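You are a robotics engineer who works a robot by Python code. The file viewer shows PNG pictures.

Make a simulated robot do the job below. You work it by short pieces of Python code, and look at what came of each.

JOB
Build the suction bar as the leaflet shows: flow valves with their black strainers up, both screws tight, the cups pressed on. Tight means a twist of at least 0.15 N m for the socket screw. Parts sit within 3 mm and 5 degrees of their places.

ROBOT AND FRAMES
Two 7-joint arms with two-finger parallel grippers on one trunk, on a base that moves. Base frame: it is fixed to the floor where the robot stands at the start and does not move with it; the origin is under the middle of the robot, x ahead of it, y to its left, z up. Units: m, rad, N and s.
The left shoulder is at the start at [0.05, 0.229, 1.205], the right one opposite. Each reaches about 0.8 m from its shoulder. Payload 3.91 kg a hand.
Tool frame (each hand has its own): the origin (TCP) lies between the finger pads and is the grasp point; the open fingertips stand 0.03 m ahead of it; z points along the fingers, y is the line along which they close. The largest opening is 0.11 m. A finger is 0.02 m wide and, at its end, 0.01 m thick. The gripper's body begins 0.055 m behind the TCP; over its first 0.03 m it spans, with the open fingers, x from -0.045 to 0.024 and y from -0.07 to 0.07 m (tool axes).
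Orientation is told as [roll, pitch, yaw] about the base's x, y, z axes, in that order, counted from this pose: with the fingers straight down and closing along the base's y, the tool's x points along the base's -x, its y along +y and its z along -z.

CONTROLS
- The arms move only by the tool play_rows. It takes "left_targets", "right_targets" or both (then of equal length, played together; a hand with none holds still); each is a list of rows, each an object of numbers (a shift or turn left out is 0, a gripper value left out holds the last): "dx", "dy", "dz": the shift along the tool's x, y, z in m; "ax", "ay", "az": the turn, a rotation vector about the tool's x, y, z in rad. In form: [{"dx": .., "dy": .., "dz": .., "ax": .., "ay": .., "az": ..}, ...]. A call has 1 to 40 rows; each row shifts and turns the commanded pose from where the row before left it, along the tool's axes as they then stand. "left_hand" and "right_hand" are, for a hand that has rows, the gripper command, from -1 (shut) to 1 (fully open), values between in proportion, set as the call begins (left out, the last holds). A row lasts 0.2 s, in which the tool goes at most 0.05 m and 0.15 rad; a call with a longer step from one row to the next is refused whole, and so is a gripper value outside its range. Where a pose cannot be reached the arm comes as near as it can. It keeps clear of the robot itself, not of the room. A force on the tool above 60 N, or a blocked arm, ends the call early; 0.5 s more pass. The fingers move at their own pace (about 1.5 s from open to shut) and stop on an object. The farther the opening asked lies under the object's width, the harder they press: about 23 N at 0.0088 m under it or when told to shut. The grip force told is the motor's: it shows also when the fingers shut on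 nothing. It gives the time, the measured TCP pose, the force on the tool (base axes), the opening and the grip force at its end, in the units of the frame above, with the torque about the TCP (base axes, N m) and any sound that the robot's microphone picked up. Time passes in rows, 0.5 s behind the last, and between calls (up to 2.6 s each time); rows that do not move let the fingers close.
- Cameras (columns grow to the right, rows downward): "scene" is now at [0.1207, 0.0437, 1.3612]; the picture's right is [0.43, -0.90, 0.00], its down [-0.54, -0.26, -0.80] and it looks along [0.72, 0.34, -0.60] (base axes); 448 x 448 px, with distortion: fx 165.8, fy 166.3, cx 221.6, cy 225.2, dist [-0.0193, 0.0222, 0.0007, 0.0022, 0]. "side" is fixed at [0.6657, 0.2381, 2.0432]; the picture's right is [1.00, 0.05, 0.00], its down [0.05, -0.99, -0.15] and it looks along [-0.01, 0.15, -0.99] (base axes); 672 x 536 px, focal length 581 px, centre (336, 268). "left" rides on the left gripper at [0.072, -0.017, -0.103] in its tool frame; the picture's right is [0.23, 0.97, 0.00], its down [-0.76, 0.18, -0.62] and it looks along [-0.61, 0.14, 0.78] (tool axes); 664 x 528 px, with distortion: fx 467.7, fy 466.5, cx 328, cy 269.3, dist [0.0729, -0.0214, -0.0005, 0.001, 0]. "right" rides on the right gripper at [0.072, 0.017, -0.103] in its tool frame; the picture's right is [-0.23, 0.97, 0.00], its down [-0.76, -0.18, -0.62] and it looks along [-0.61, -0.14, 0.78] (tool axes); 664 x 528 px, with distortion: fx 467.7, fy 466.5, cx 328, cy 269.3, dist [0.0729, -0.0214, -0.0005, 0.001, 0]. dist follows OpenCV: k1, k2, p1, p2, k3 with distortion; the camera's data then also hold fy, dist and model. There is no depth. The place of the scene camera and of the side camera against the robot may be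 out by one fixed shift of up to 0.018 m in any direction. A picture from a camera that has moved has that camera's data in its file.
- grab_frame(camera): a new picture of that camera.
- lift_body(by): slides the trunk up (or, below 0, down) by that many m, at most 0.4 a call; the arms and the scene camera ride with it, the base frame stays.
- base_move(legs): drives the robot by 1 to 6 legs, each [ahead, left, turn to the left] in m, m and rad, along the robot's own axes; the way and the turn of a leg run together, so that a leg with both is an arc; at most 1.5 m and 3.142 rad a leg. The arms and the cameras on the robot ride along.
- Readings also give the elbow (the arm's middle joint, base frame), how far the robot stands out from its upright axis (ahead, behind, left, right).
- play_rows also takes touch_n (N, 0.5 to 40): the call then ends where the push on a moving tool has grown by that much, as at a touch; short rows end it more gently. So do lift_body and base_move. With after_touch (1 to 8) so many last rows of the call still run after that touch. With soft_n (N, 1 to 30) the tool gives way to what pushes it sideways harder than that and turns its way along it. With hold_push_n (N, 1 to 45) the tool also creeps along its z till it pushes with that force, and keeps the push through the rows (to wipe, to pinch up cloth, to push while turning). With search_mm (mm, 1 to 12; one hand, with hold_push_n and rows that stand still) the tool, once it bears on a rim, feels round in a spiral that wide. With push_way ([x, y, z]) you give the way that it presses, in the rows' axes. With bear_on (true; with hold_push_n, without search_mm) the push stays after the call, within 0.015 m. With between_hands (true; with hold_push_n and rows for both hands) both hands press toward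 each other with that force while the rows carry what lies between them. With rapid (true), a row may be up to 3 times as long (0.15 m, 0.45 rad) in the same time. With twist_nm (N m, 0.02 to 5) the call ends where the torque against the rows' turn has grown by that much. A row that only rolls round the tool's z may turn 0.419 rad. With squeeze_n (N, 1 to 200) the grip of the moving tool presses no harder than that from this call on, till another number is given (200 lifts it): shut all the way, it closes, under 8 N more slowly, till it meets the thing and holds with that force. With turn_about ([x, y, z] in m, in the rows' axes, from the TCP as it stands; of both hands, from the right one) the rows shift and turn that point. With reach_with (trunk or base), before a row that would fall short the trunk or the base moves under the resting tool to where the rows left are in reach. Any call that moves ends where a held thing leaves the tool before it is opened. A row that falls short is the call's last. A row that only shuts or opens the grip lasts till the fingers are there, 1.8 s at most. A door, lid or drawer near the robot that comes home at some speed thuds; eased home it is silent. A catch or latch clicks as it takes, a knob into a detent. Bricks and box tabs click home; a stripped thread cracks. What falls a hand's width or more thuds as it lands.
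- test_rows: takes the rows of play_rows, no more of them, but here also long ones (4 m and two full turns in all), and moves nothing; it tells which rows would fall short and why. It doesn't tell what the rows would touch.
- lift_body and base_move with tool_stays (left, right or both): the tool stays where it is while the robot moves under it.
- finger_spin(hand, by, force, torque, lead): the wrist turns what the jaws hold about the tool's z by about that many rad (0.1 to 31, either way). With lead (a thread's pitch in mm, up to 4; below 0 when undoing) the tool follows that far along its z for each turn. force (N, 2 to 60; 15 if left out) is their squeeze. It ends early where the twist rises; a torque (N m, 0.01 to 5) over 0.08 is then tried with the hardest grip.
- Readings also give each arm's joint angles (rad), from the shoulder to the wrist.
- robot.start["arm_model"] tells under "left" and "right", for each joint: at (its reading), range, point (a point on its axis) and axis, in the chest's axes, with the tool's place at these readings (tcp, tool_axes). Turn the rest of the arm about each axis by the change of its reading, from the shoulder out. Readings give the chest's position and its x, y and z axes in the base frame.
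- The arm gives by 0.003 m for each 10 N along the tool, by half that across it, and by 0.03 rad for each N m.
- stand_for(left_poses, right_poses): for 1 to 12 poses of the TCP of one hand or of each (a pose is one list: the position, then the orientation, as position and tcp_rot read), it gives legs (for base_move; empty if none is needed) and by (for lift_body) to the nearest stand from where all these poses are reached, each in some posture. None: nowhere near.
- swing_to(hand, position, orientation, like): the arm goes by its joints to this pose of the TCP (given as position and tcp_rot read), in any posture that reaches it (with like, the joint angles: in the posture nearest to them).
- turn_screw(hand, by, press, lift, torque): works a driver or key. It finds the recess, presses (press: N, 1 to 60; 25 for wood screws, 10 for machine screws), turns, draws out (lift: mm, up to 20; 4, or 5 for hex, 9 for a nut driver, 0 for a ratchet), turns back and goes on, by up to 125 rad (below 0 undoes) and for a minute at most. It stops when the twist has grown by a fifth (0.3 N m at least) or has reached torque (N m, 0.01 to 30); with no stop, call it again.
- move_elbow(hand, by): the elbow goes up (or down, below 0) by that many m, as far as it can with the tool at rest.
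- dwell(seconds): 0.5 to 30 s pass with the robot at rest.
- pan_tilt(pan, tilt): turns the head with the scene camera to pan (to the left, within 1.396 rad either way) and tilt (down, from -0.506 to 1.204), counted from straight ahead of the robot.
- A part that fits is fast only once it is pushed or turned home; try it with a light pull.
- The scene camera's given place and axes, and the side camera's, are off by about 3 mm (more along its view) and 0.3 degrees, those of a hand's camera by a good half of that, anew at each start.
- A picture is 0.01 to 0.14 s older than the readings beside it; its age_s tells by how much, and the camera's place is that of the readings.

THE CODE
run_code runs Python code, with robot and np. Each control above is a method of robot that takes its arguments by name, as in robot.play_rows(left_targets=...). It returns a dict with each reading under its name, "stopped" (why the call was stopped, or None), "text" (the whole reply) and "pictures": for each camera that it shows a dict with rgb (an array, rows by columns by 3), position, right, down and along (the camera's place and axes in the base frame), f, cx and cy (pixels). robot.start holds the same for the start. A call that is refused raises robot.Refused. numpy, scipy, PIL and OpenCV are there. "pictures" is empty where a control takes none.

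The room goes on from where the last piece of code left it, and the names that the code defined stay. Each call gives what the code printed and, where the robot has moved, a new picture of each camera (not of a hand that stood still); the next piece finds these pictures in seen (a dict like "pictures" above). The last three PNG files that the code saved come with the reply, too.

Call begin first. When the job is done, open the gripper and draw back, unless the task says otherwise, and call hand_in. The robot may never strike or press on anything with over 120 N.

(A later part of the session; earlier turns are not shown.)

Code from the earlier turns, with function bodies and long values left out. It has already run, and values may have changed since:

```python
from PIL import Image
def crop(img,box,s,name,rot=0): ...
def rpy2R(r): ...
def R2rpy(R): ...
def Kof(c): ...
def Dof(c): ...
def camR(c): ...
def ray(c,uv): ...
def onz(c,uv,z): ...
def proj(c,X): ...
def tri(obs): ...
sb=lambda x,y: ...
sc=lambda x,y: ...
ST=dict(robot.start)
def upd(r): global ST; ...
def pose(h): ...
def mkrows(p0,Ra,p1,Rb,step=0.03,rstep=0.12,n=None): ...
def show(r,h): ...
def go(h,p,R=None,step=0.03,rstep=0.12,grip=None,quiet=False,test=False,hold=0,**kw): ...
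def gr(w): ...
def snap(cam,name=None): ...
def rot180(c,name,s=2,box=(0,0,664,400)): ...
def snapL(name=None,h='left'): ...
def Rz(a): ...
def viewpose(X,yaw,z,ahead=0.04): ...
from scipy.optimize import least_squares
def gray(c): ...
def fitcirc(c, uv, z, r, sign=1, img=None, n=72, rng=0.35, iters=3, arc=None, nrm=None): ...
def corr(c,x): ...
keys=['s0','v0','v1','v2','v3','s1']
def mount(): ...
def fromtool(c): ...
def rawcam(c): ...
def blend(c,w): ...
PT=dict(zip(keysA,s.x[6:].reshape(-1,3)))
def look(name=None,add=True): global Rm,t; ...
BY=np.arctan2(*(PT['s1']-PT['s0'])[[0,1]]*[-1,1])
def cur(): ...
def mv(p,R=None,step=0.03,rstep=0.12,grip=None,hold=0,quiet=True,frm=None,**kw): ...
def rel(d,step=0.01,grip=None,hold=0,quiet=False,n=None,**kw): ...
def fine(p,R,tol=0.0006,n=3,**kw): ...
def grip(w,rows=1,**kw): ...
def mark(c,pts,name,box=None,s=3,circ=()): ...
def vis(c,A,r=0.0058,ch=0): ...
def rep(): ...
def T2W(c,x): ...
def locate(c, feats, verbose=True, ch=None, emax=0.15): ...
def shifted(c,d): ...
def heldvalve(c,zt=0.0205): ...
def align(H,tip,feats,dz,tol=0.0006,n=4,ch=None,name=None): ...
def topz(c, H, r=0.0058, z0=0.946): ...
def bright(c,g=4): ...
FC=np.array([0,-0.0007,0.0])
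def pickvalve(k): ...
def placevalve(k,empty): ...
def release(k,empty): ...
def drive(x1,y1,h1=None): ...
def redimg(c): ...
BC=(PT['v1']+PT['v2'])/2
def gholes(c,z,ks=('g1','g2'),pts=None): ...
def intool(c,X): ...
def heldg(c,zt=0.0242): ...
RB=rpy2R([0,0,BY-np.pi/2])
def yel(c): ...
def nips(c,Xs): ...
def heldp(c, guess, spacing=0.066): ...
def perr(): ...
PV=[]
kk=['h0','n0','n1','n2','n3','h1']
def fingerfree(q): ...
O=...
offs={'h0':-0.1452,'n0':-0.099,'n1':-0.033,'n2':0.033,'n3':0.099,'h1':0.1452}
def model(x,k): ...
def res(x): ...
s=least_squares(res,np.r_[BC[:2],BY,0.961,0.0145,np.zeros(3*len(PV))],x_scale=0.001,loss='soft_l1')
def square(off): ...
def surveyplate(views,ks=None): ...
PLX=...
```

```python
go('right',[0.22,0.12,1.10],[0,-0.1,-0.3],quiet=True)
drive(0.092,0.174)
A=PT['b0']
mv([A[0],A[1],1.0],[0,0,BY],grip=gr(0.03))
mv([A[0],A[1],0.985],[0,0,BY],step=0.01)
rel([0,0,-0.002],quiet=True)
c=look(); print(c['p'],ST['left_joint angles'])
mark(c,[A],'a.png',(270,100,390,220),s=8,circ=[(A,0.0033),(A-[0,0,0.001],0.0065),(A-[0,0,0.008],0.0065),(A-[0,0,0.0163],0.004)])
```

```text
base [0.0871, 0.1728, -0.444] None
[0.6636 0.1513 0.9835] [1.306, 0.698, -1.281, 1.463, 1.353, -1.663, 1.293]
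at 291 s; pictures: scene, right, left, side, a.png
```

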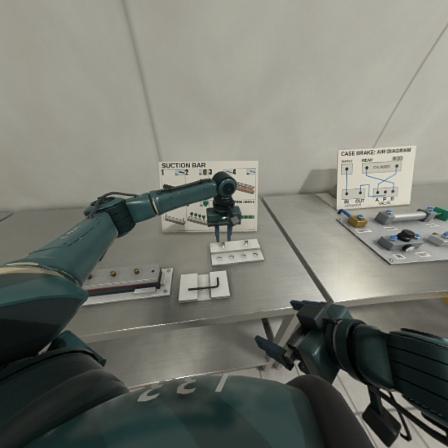

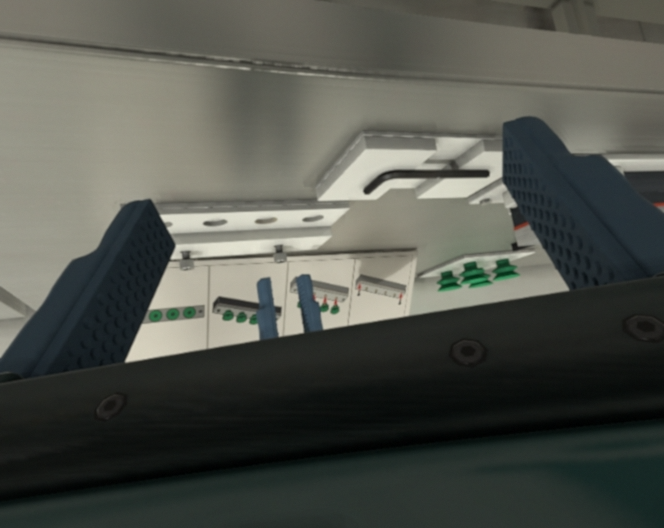

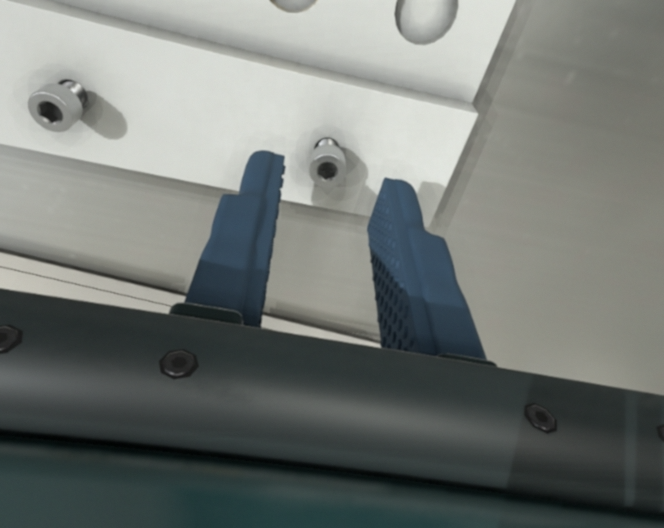

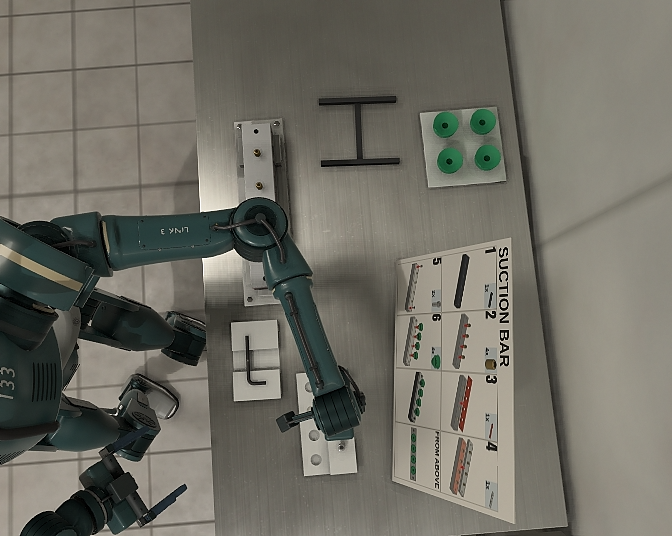

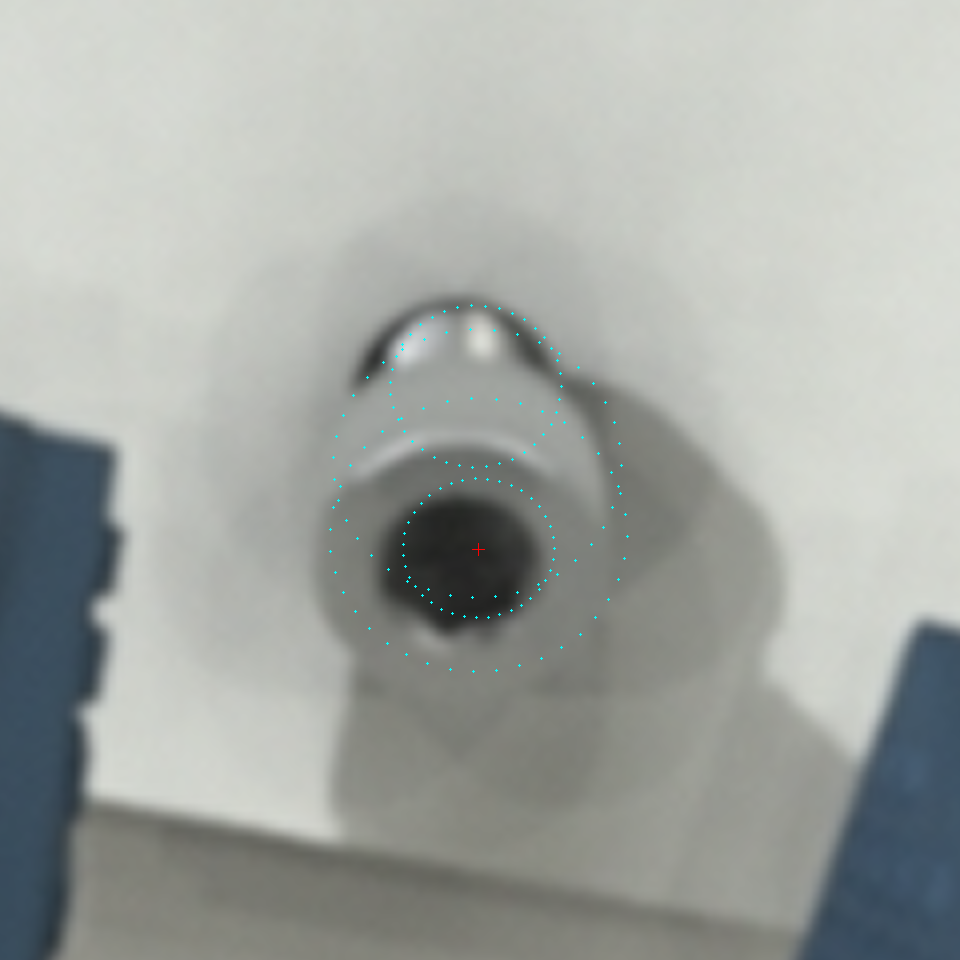

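```python
def socket(c,X):
    C,r_,q,e=fitcirc(c,proj(c,X),X[2],0.0033,n=36,rng=0.5,iters=4); return C,r_,e
def pickscrew(A):
    for i in range(3):
        c=look(); C,r_,e_=socket(c,A); e=C-T2W(c,FC+[0,0,0.03]); print('  ',e*1000,round(r_,4),round(e_,3))
        if np.linalg.norm(e[:2])<0.0008 and abs(e[2]+0.004)<0.002: break
        rel([0.8*e[0],0.8*e[1],e[2]+0.004],step=0.004,touch_n=4,quiet=True)
    c=look(); C,r_,e_=socket(c,A); e=C-T2W(c,FC+[0,0,0.03])
    r=rel([0.5*e[0],0.5*e[1],e[2]-0.007],step=0.003,touch_n=4)
    if r['stopped']: return
    c=look(); C,r_,e_=socket(c,A); print('in tool',intool(c,C)*1000)
    grip(None,squeeze_n=15); r=upd(robot.dwell(seconds=0.5)); show(r,'left')
    c=look(); C,r_,e_=socket(c,A); print('in tool',intool(c,C)*1000); hs=intool(c,C)
    rel([0,0,0.035],step=0.003,touch_n=6)
    return hs
hs=pickscrew(A)
c=look(); C,r_,e_=socket(c,T2W(c,hs)); print(intool(c,C)*1000); hs=intool(c,C)
mark(c,[C],'a.png',(270,120,390,240),s=8,circ=[(C,0.0033),(C-[0,0,0.008],0.0065),(C-[0,0,0.033],0.004)])
cr=snap('right'); crop(cr['rgb'],(220,200,360,330),6,'b.png',180)
```

```text
[  0.1326  -0.1211 -15.4604] 0.0033 0.114
   [-0.958   0.7093 -5.3639] 0.0041 0.396
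   [ 0.2132 -0.3988 -4.119 ] 0.0041 0.416
left p [0.6625 0.1523 0.9611] rot [ 0.001 -0.005  0.124] F [0.6, 0.2, 0.4] M [-0.03, -0.01, 0.03] open 0.0301 gf 0.1 stop: None
in tool [-1.877  -1.7574 23.488 ]
left p [0.6626 0.1523 0.961 ] rot [ 0.002 -0.003  0.126] F [0.6, 0.0, -0.6] M [0.02, 0.0, 0.02] open 0.0118 gf 13.0 stop: None
left p [0.6626 0.1523 0.961 ] rot [ 0.002 -0.003  0.126] F [-0.1, 0.5, 1.4] M [0.0, -0.02, -0.02] open 0.0118 gf 13.3 stop: None
in tool [-1.7135 -0.545  23.3927]
left p [0.6621 0.1522 0.9969] rot [ 0.002 -0.003  0.126] F [0.2, 0.2, -0.2] M [-0.01, -0.02, 0.0] open 0.0118 gf 13.3 stop: None
[-2.1987 -0.5108 23.3944]
at 299 s; pictures: scene, left, side, a.png, b.png
```

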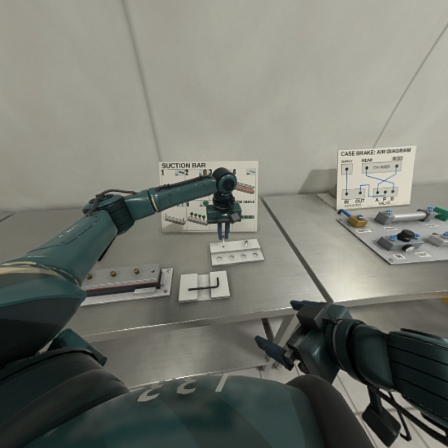

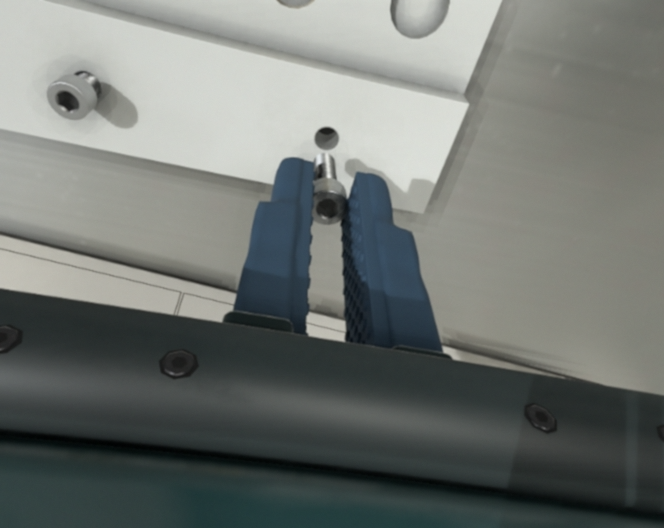

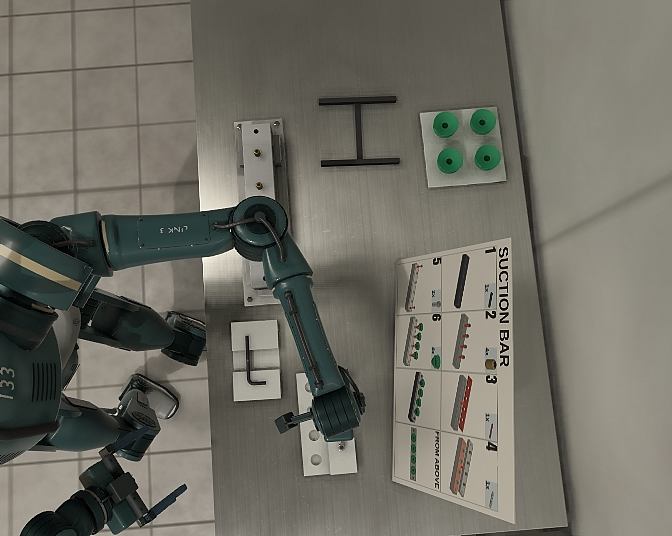

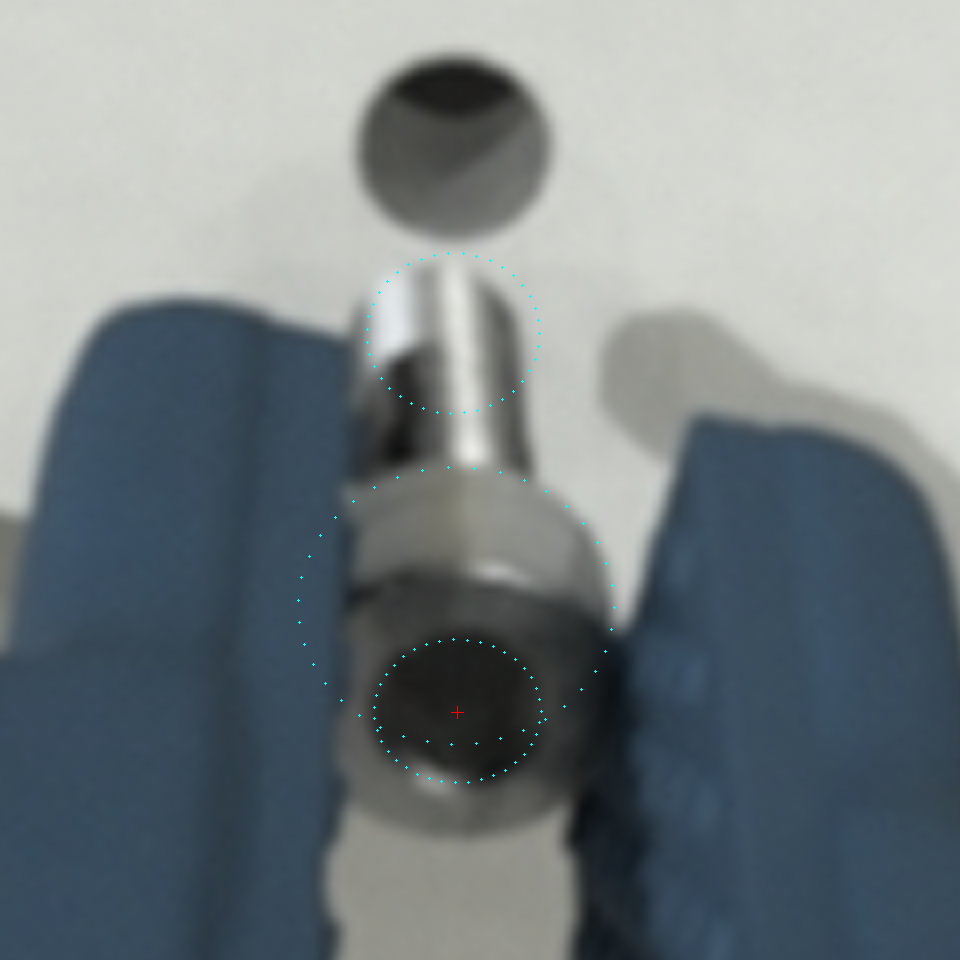

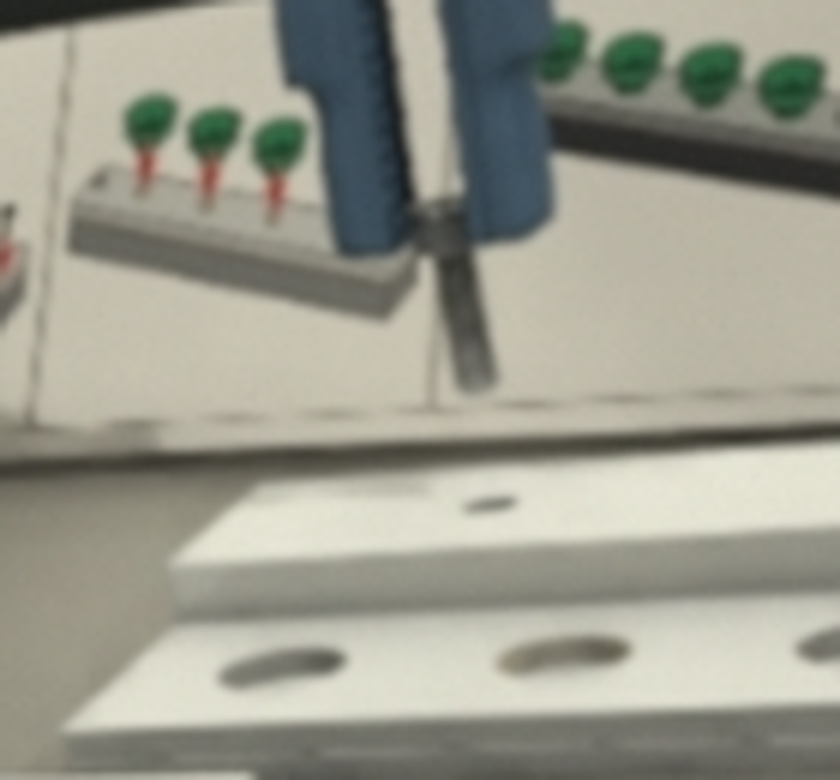

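```python
H=PT['h0']; R1=rpy2R([0,0,BY])
ST_TIP=np.array([hs[0],-0.0009,hs[2]+0.033])
rel([0,0,0.05],step=0.01,quiet=True)
tg=H+[0,0,0.03]-R1@ST_TIP
mv(tg,R1,step=0.02)
mv(tg-[0,0,0.02],R1,step=0.005)
print(ST['right_position'],ST['right_tcp_rot'],ST['left_elbow'])
t_=go('right',[0.44,0.15,1.05],[0,-0.6,1.1],test=True)
if 'every row' in t_['text']:
    go('right',[0.44,0.15,1.05],[0,-0.6,1.1])
    t_=go('right',[0.52,0.25,1.0],[0,-0.75,1.75],test=True)
```

```text
[0.3515, 0.0255, 1.0081] [0.012, -0.725, 0.651] [0.3708, 0.6301, 1.2133]
every row is in reach
right p [0.4394 0.1494 1.0499] rot [ 0.003 -0.602  1.098] F [-0.3, 0.0, -0.6] M [0.0, -0.02, -0.01] open 0.11 gf 0.0 stop: None
right hand would fall short: row 1, 2, 3, 4, 5, 6 (row 1: joint 7 at its end (1 is at the shoulder); short by 0.009 m and 0.035 rad; another posture of the arm reaches the last pose; with reach_with the robot looks for a place from which the rows are in reach)
at 306 s; pictures: scene, right, left, side
```

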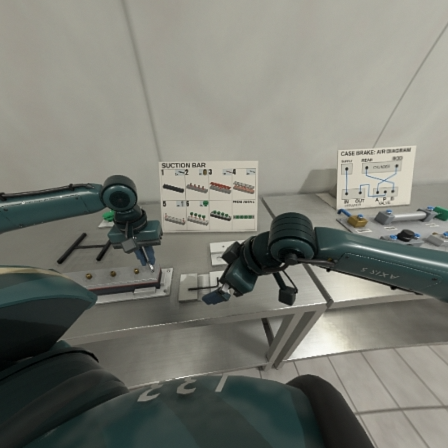

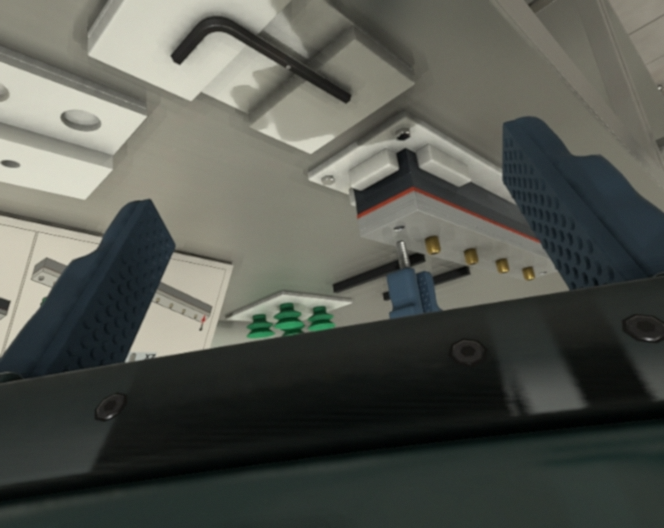

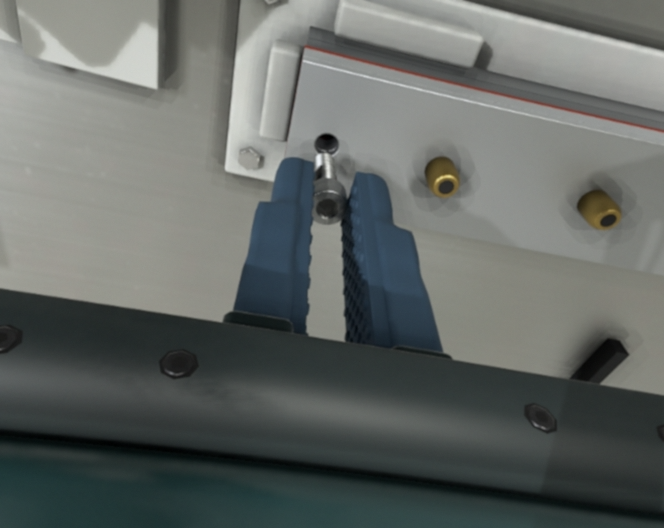

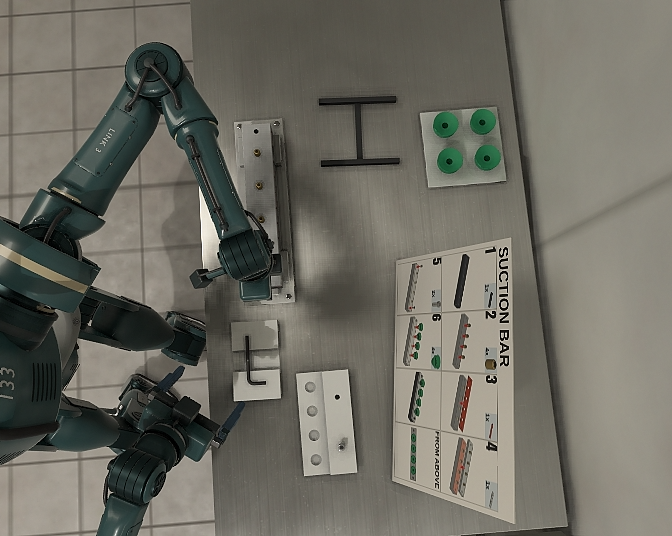

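```python
t_=go('right',[0.475,0.235,1.01],[0,-0.7,1.05],test=True)
if 'every row' in t_['text']: go('right',[0.475,0.235,1.01],[0,-0.7,1.05],hold=1)
def lookplate(ks):
    c=look(); ob=[]
    for k in ks:
        X=PT[k]; q=proj(c,X)
        if not(20<q[0]<644 and 15<q[1]<290): continue
        if k[0]=='h': C,r_,q,e=fitcirc(c,q,X[2],0.0046,n=36)
        else: C,r_,q,e=fitcirc(c,q,X[2],0.0024,img=yel(c),n=36,rng=0.5,iters=4)
        if e<0.13 and np.linalg.norm(C-X)<0.004: ob.append((X,q))
    if not ob: print('no features'); return c
    f=lambda d: np.r_[np.concatenate([proj(shifted(c,d),X)-q for X,q in ob])/0.4,d/0.0006]
    d=least_squares(f,np.zeros(3),x_scale=0.001).x; c=shifted(c,d); c['nf']=len(ob); c['d']=d; return c
def both(H,ks,tipt):
    c=lookplate(ks); T=T2W(c,tipt); print('tip-hole',(T-H)*1000,c.get('nf'),c.get('d'))
    mark(c,[H,T],'a.png',(280,120,380,230),s=8,circ=[(H,0.0046),(T,0.0035)])
    cr=snap('right'); q=proj(cr,H)
    # shift the right camera so that the hole fits
    C,r_,q2,e=fitcirc(cr,q,H[2],0.0046,n=36,rng=0.6,iters=4)
    q=q.astype(int); 
    mark(cr,[H,T,T+[0,0,0.02]],'b.png',(q[0]-50,q[1]-30,q[0]+50,q[1]+80),s=8,circ=[(H,0.0046),(T,0.004),(T+[0,0,0.02],0.004)]); Image.open('b.png').rotate(180).save('b.png')
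    return c,cr
c,cr=both(H,['h0','n0','n1'],ST_TIP)
```

```text
every row is in reach
right p [0.474  0.2349 1.0101] rot [-0.002 -0.701  1.051] F [0.3, 1.0, 0.4] M [-0.03, 0.0, -0.01] open 0.11 gf 0.0 stop: None
tip-hole [ 2.0604  0.5497 10.484 ] 3 [-0.001   0.0002 -0.0006]
at 307 s; pictures: scene, right, side, a.png, b.png
```

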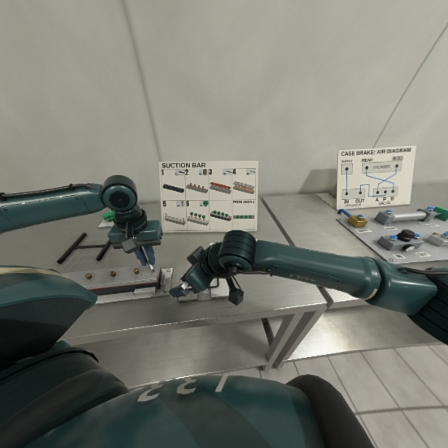

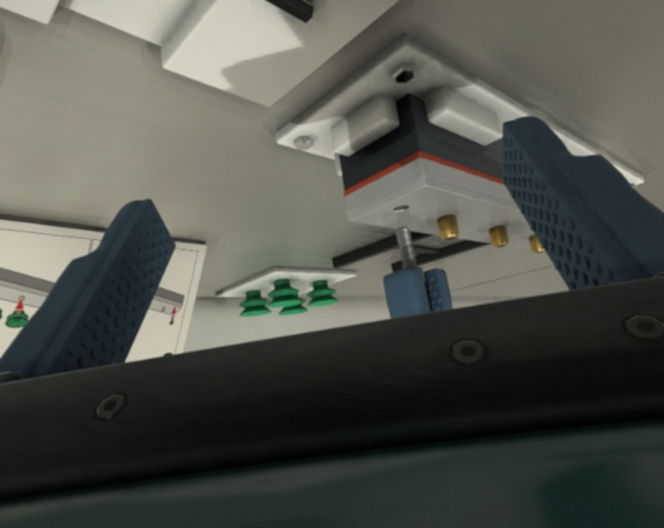

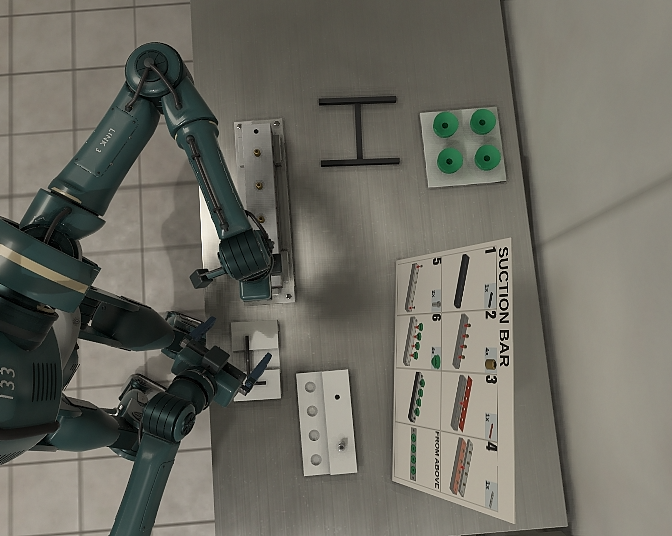

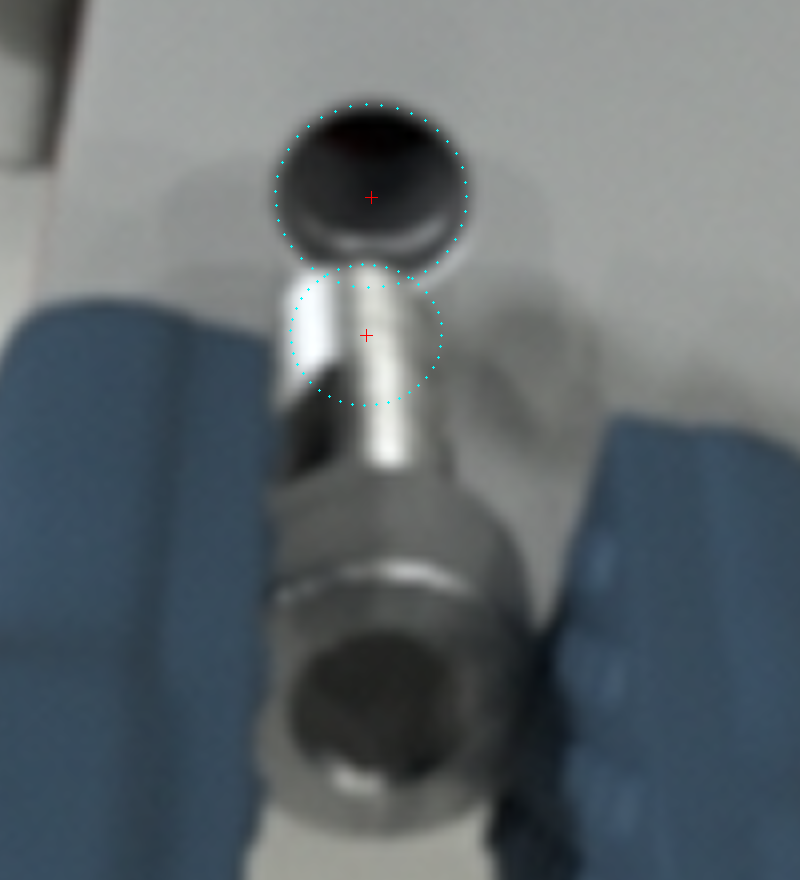

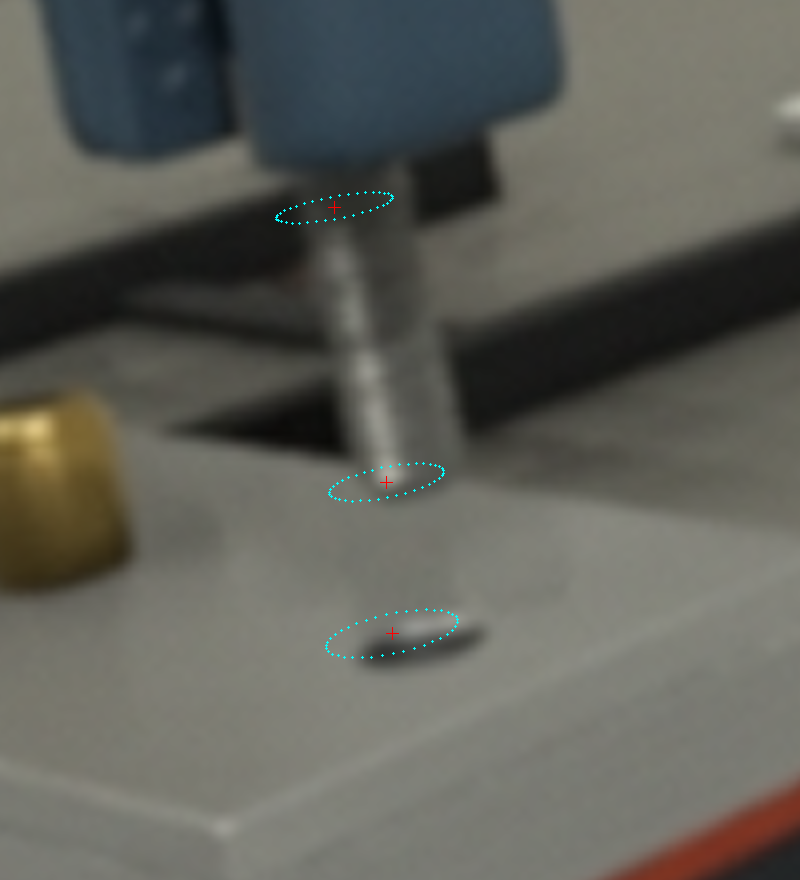

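```python
ST_TIP=np.array([hs[0]+0.0002,-0.0012,hs[2]+0.0325])
def alignp(H,tip,ks,dz,tol=0.0004,n=5):
    for i in range(n+1):
        c=lookplate(ks); e=H+[0,0,dz]-T2W(c,tip); print('  align',i,e*1000,c.get('nf'))
        if (np.linalg.norm(e[:2])<tol and abs(e[2])<0.0015) or i==n: break
        g=0.6
        r=rel([e[0]*g,e[1]*g,e[2] if abs(e[2])>0.001 else 0],step=0.003,quiet=True,touch_n=3)
        if r['stopped']: break
    return c,e
c,e=alignp(H,ST_TIP,['n0','n1'],0.003)
r=rel([0,0,-0.008],step=0.001,touch_n=3)
c,cr=both(H,['n0','n1'],ST_TIP)
```

```text
align 0 [-1.9177 -0.332  -7.8757] 2
  align 1 [ 0.2565 -1.0958  0.4629] 2
  align 2 [-0.1381 -0.8028  1.4154] 2
  align 3 [-0.0155  0.6123 -0.0364] 2
  align 4 [ 0.079   0.2852 -0.0744] 2
left p [0.516  0.3673 1.0122] rot [-0.008  0.005  0.124] F [-0.3, 0.0, 0.5] M [0.0, 0.0, 0.02] open 0.0118 gf 12.9 stop: None
tip-hole [-0.374   0.1295 -5.0255] 2 [ 0.0004  0.0005 -0.0001]
at 312 s; pictures: scene, left, side, a.png, b.png
```

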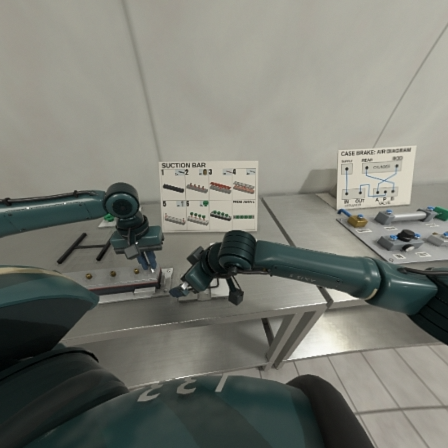

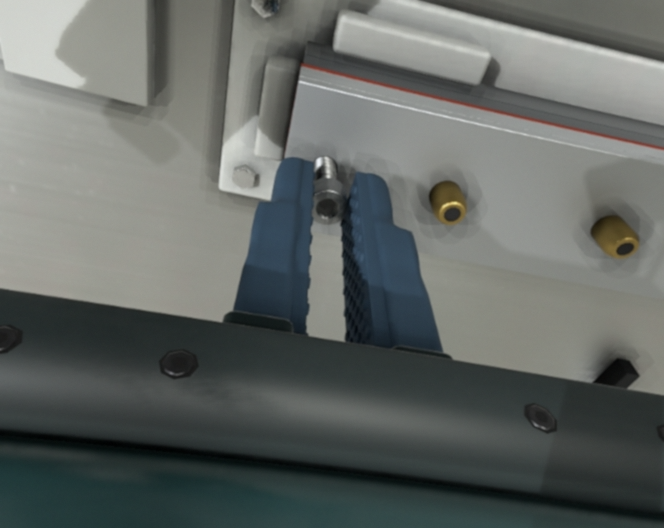

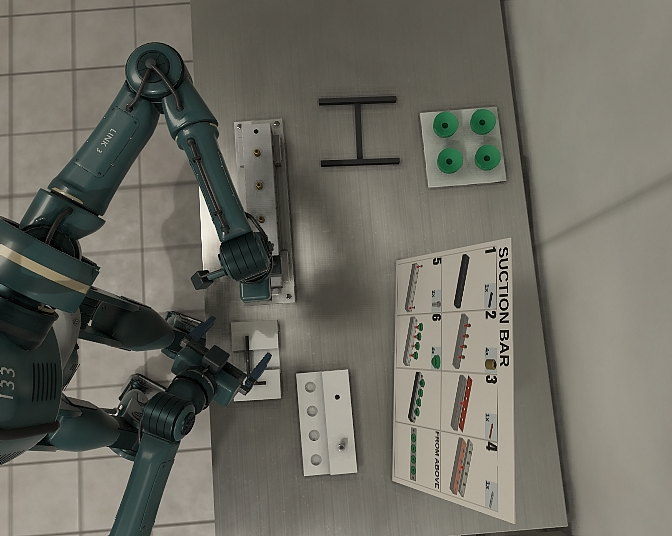

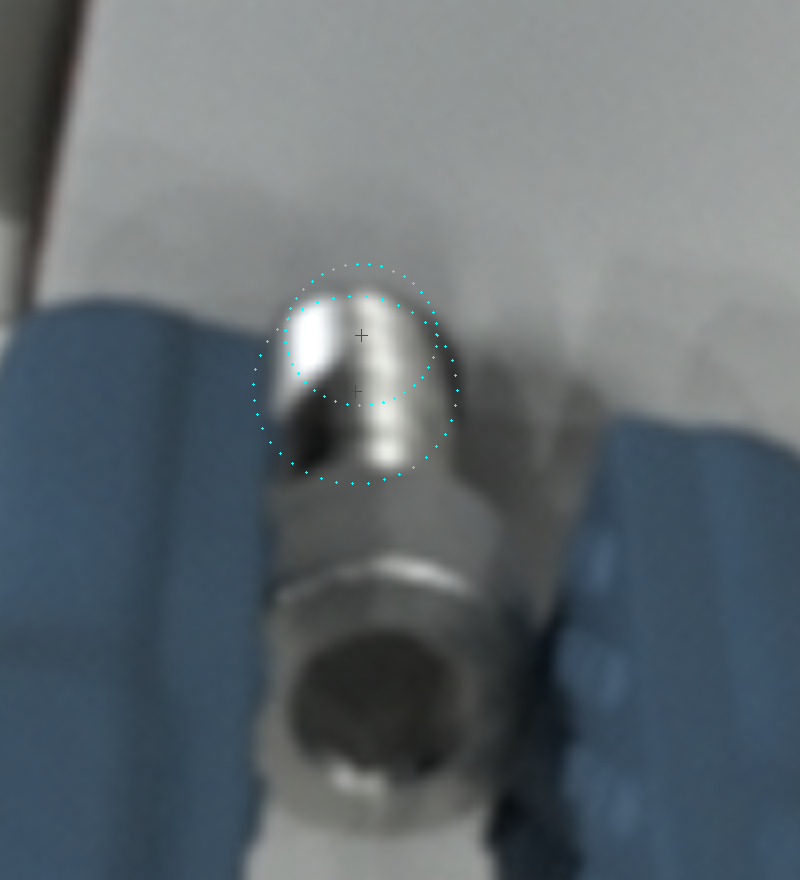

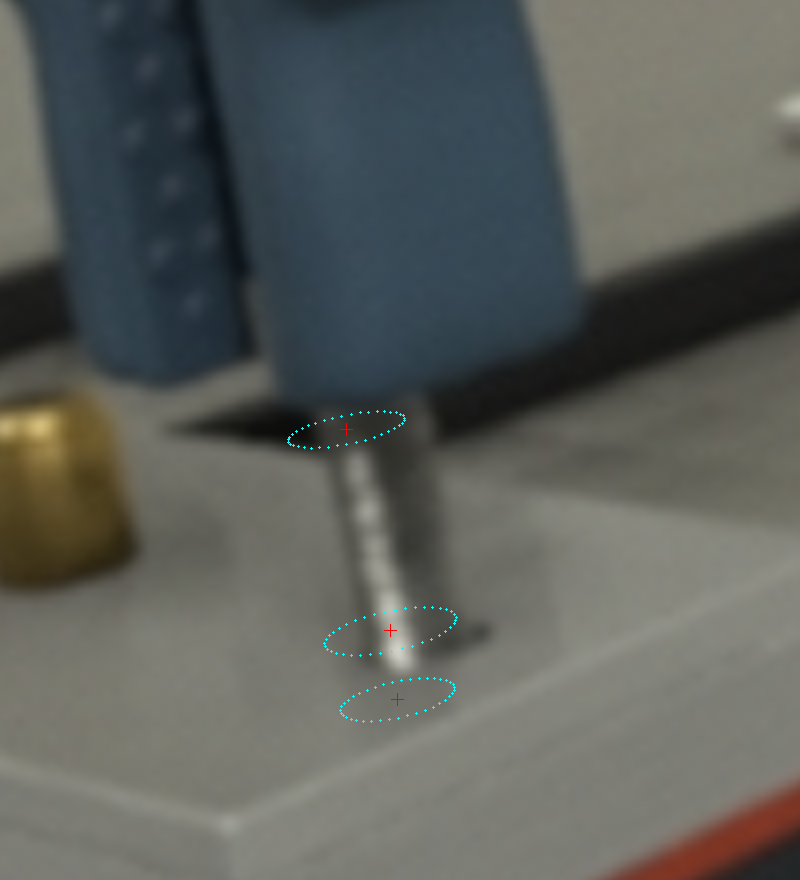

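```python
r=rel([0.0005,0,-0.018],step=0.001,touch_n=3)
c,cr=both(H,['n0','n1'],ST_TIP)
print(intool(c,socket(c,T2W(c,hs))[0]))
```

```text
left p [0.5167 0.3669 0.9963] rot [-0.008  0.003  0.124] F [0.2, -0.7, -0.1] M [0.02, 0.0, 0.01] open 0.0118 gf 13.0 stop: stopped in row 19 (left hand): the force on the tool changed by as much as was asked; the commanded pose now lies on the row's line, as far along as the tool got
tip-hole [ -0.2215   0.0362 -19.6379] 1 [-0.      0.0004  0.0002]
[-0.0022 -0.0007  0.0234]
at 316 s; pictures: scene, left, side, a.png, b.png
```

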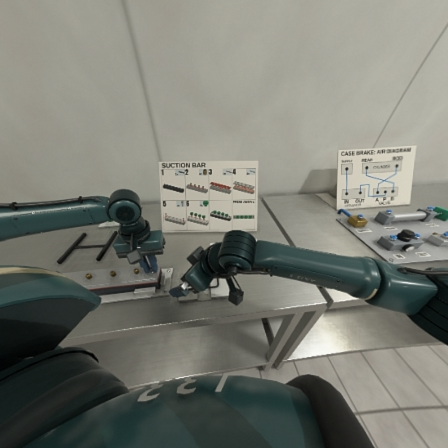

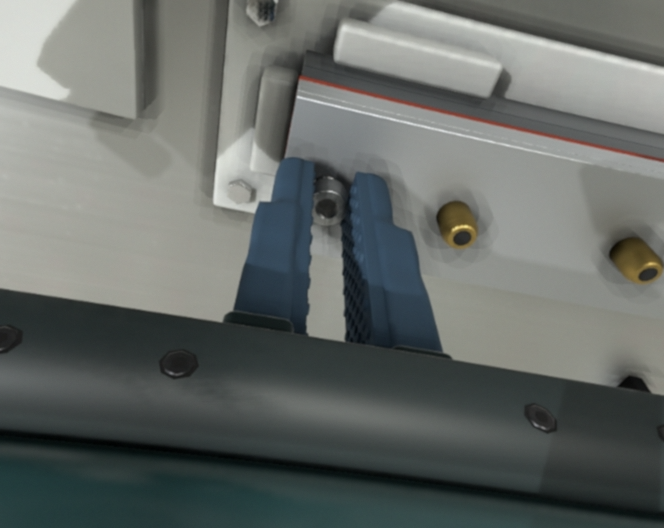

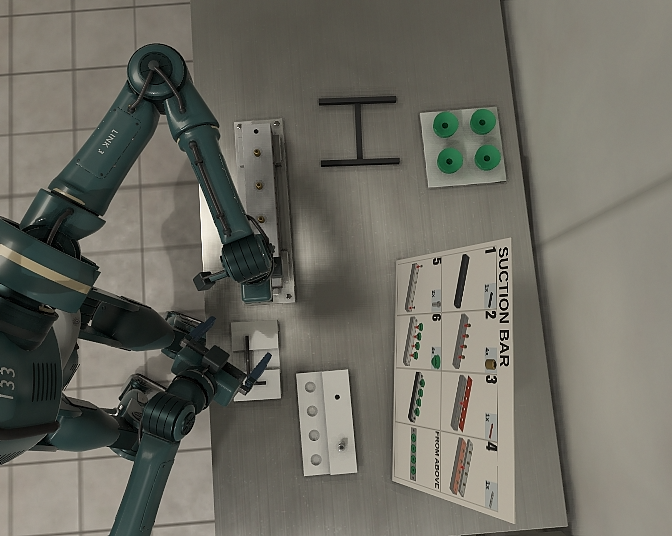

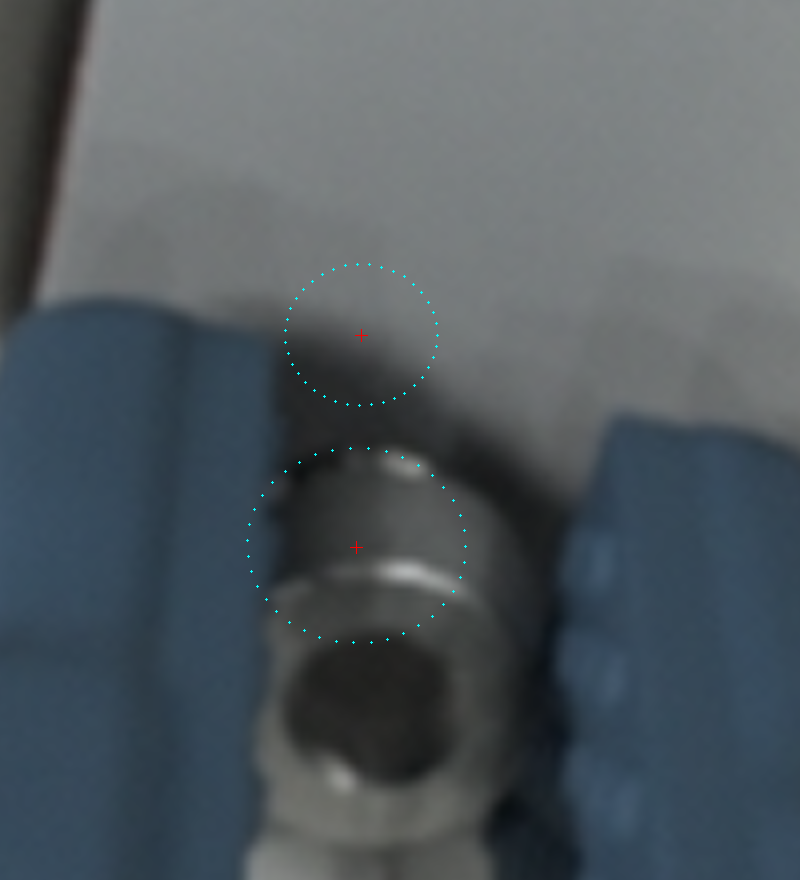

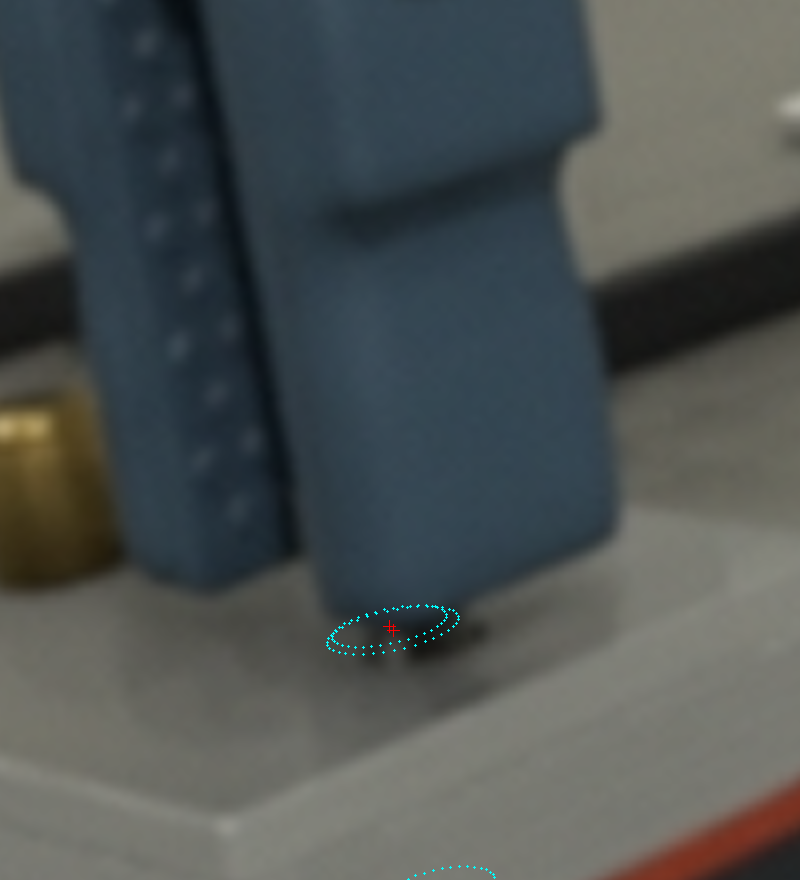

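```python
grip(0.024)
go('right',[0.45,0.21,1.0],[0,-0.72,1.0],quiet=True)
def headview(H,name='b.png',s=8):
    cr=snap('right'); q=proj(cr,H).astype(int)
    mark(cr,[],name,(q[0]-60,q[1]-25,q[0]+60,q[1]+55),s=s); Image.open(name).rotate(180).save(name); return cr
def headtop(c,H,z0):
    C,r_,e=socket(c,np.r_[H[:2],z0]); o,dd=ray(c,proj(c,C)); s_=dd[:2]@(H[:2]-o[:2])/(dd[:2]@dd[:2]); return o+dd*s_,r_,e
rel([0.002,0,0.015],step=0.005)
c=lookplate(['n0','n1']); print(headtop(c,H,0.974)); cr0=headview(H)
mark(c,[H],'a.png',(280,120,380,230),s=8)
```

```text
left p [0.5172 0.3669 0.9963] rot [-0.008  0.003  0.124] F [0.3, 0.4, -0.1] M [0.03, 0.02, 0.01] open 0.0238 gf 0.1 stop: None
left p [0.5181 0.368  1.0143] rot [-0.008  0.003  0.124] F [0.3, 0.0, 0.4] M [0.01, 0.04, -0.03] open 0.0238 gf 0.0 stop: None
(array([0.5182, 0.3663, 0.9732]), np.float64(0.0033697706756828536), np.float64(0.0703536006029942))
at 319 s; pictures: scene, right, left, side, b.png, a.png
```

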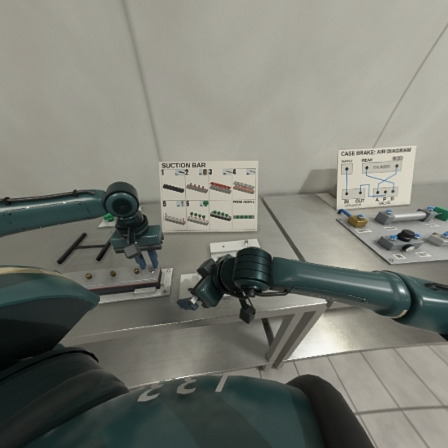

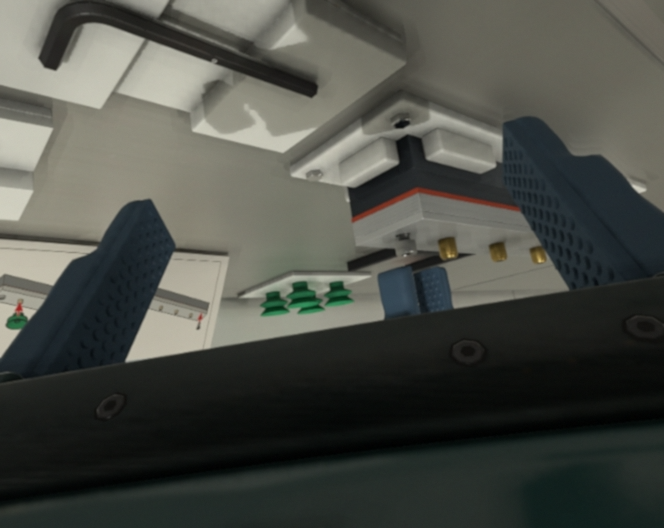

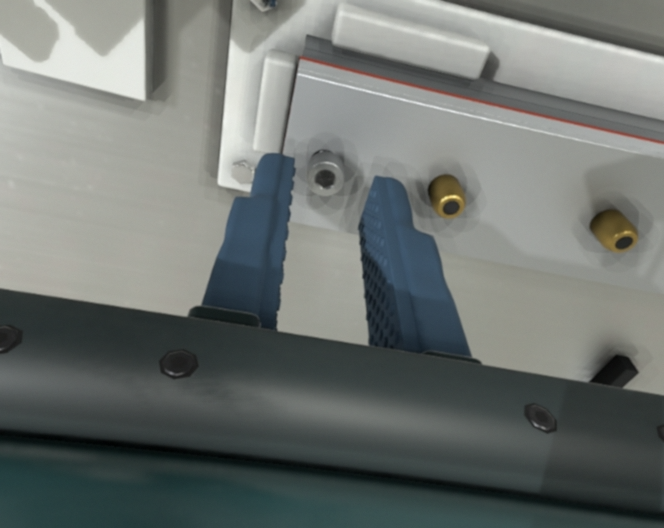

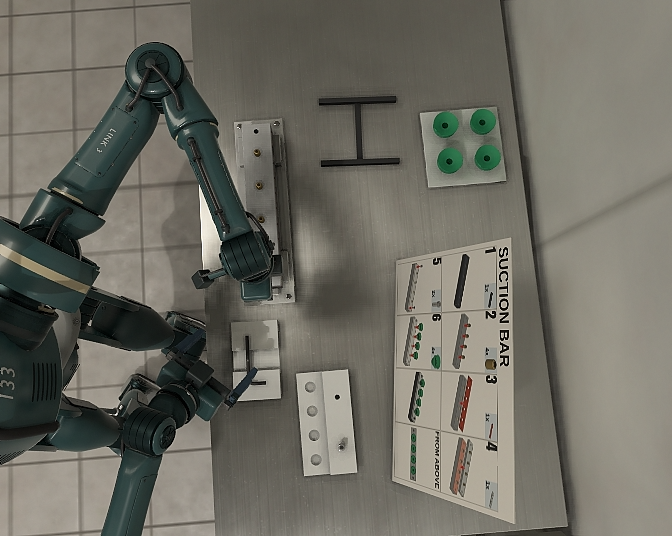

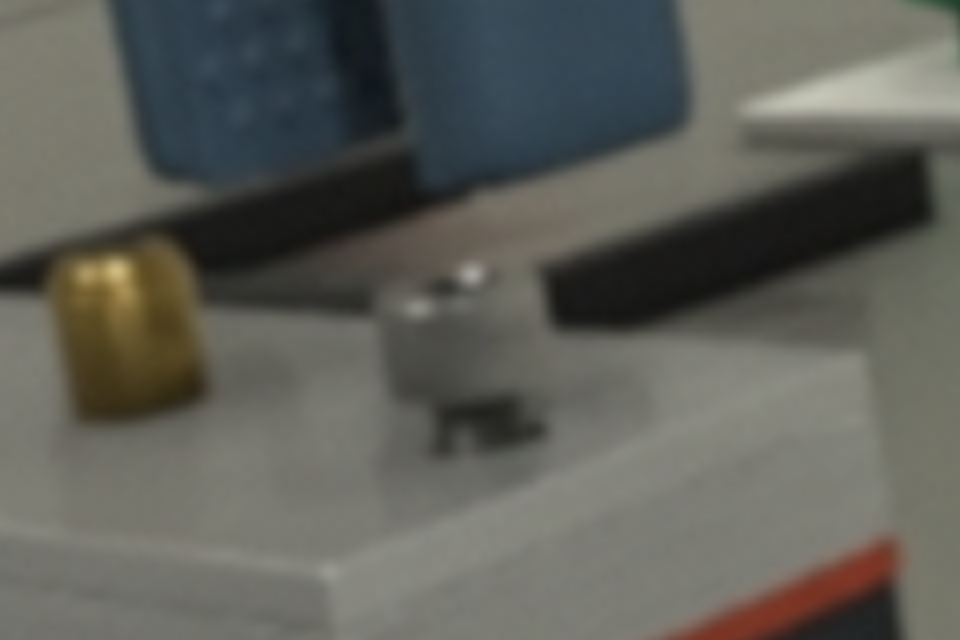

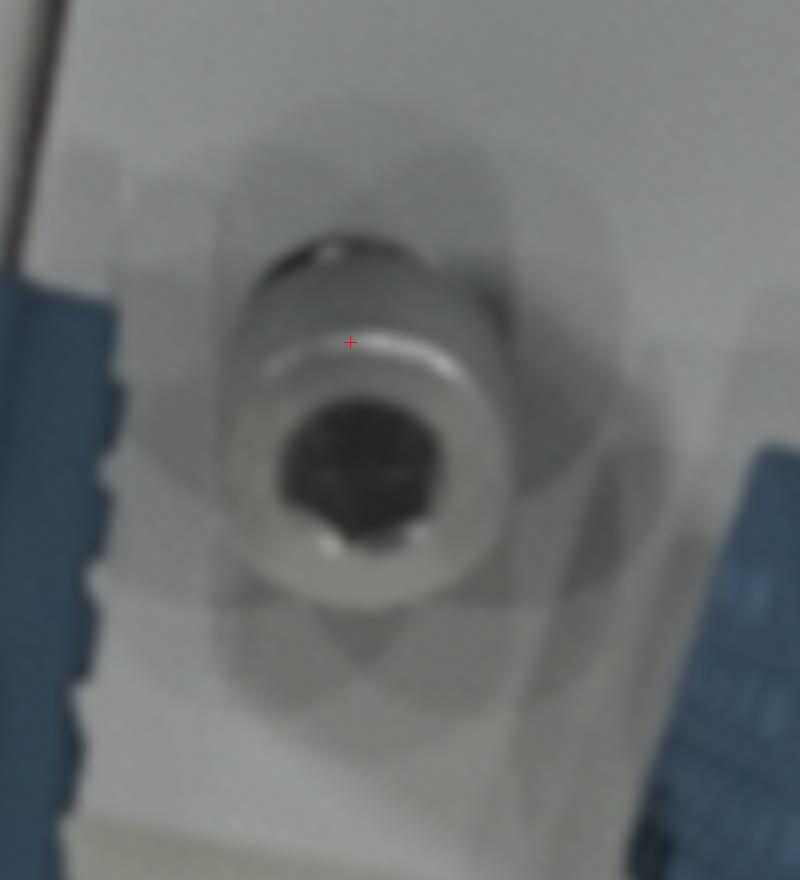

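```python
AX=np.array([0,-0.0007,0.03])
c=look(); mv(c['p'],R1,frm=(c['p'],c['R']))
c,e=alignp(H+[-0.0001,0.0003,0],AX,['n0','n1'],0.0065,tol=0.0005)
print(R2rpy(c['R']))
r=upd(robot.finger_spin(hand='left',by=12.6,force=15,lead=1.25,torque=0.08)); print(r['text'])
```

```text
align 0 [  0.542   -1.4749 -15.076 ] 2
  align 1 [ 0.5916 -1.0146 -1.4107] 1
  align 2 [ 0.4546 -1.076   0.4896] 1
  align 3 [-0.0753  0.8713 -0.1652] 1
  align 4 [-0.5539  0.5029  1.6368] 1
  align 5 [-0.212  -0.4399 -0.664 ] 1
[0.0021 0.0023 0.1241]
clock: 359.8
left_position: [0.518, 0.3675, 0.9977]
left_tcp_rot: [-0.005, 0.006, -3.061]
left_ft_force: [1.0, -0.4, -0.4]
left_mean force: [-0.08, -0.14, 0.0]
left_moment: [-0.01, -0.01, -0.02]
left_opening: 0.0197
left_gripper_force: 0.1
left_joint angles: [0.585, 1.6, -0.689, 2.288, 1.515, -1.478, -1.915]
left_elbow: [0.3726, 0.6274, 1.2181]
right_position: [0.4506, 0.2094, 1.0006]
right_tcp_rot: [-0.003, -0.715, 1.003]
right_ft_force: [0.0, -0.2, -0.2]
right_mean force: [0.14, 0.05, -0.18]
right_moment: [-0.01, 0.01, 0.01]
right_opening: 0.11
right_gripper_force: 0.1
right_joint angles: [1.337, 0.059, -1.597, 1.883, -2.11, 0.948, -2.67]
right_elbow: [0.3094, -0.1833, 1.1378]
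trunk travel left (down, up): [-0.43, 0.073]
robot x, y, heading: [0.0872, 0.1725, -0.444]
stands out: [0.414, 0.295, 0.602, 0.295]
chest position: [0.0862, 0.1711, 1.2105]
chest axes: [[0.9031, -0.4295, 0.0], [0.4295, 0.9031, 0.0], [0.0, 0.0, 1.0]]
head pan, tilt: [0.445, 0.646]
fingers rolled: 12.601
strokes: 5
at 360 s; pictures: scene, left, side
```

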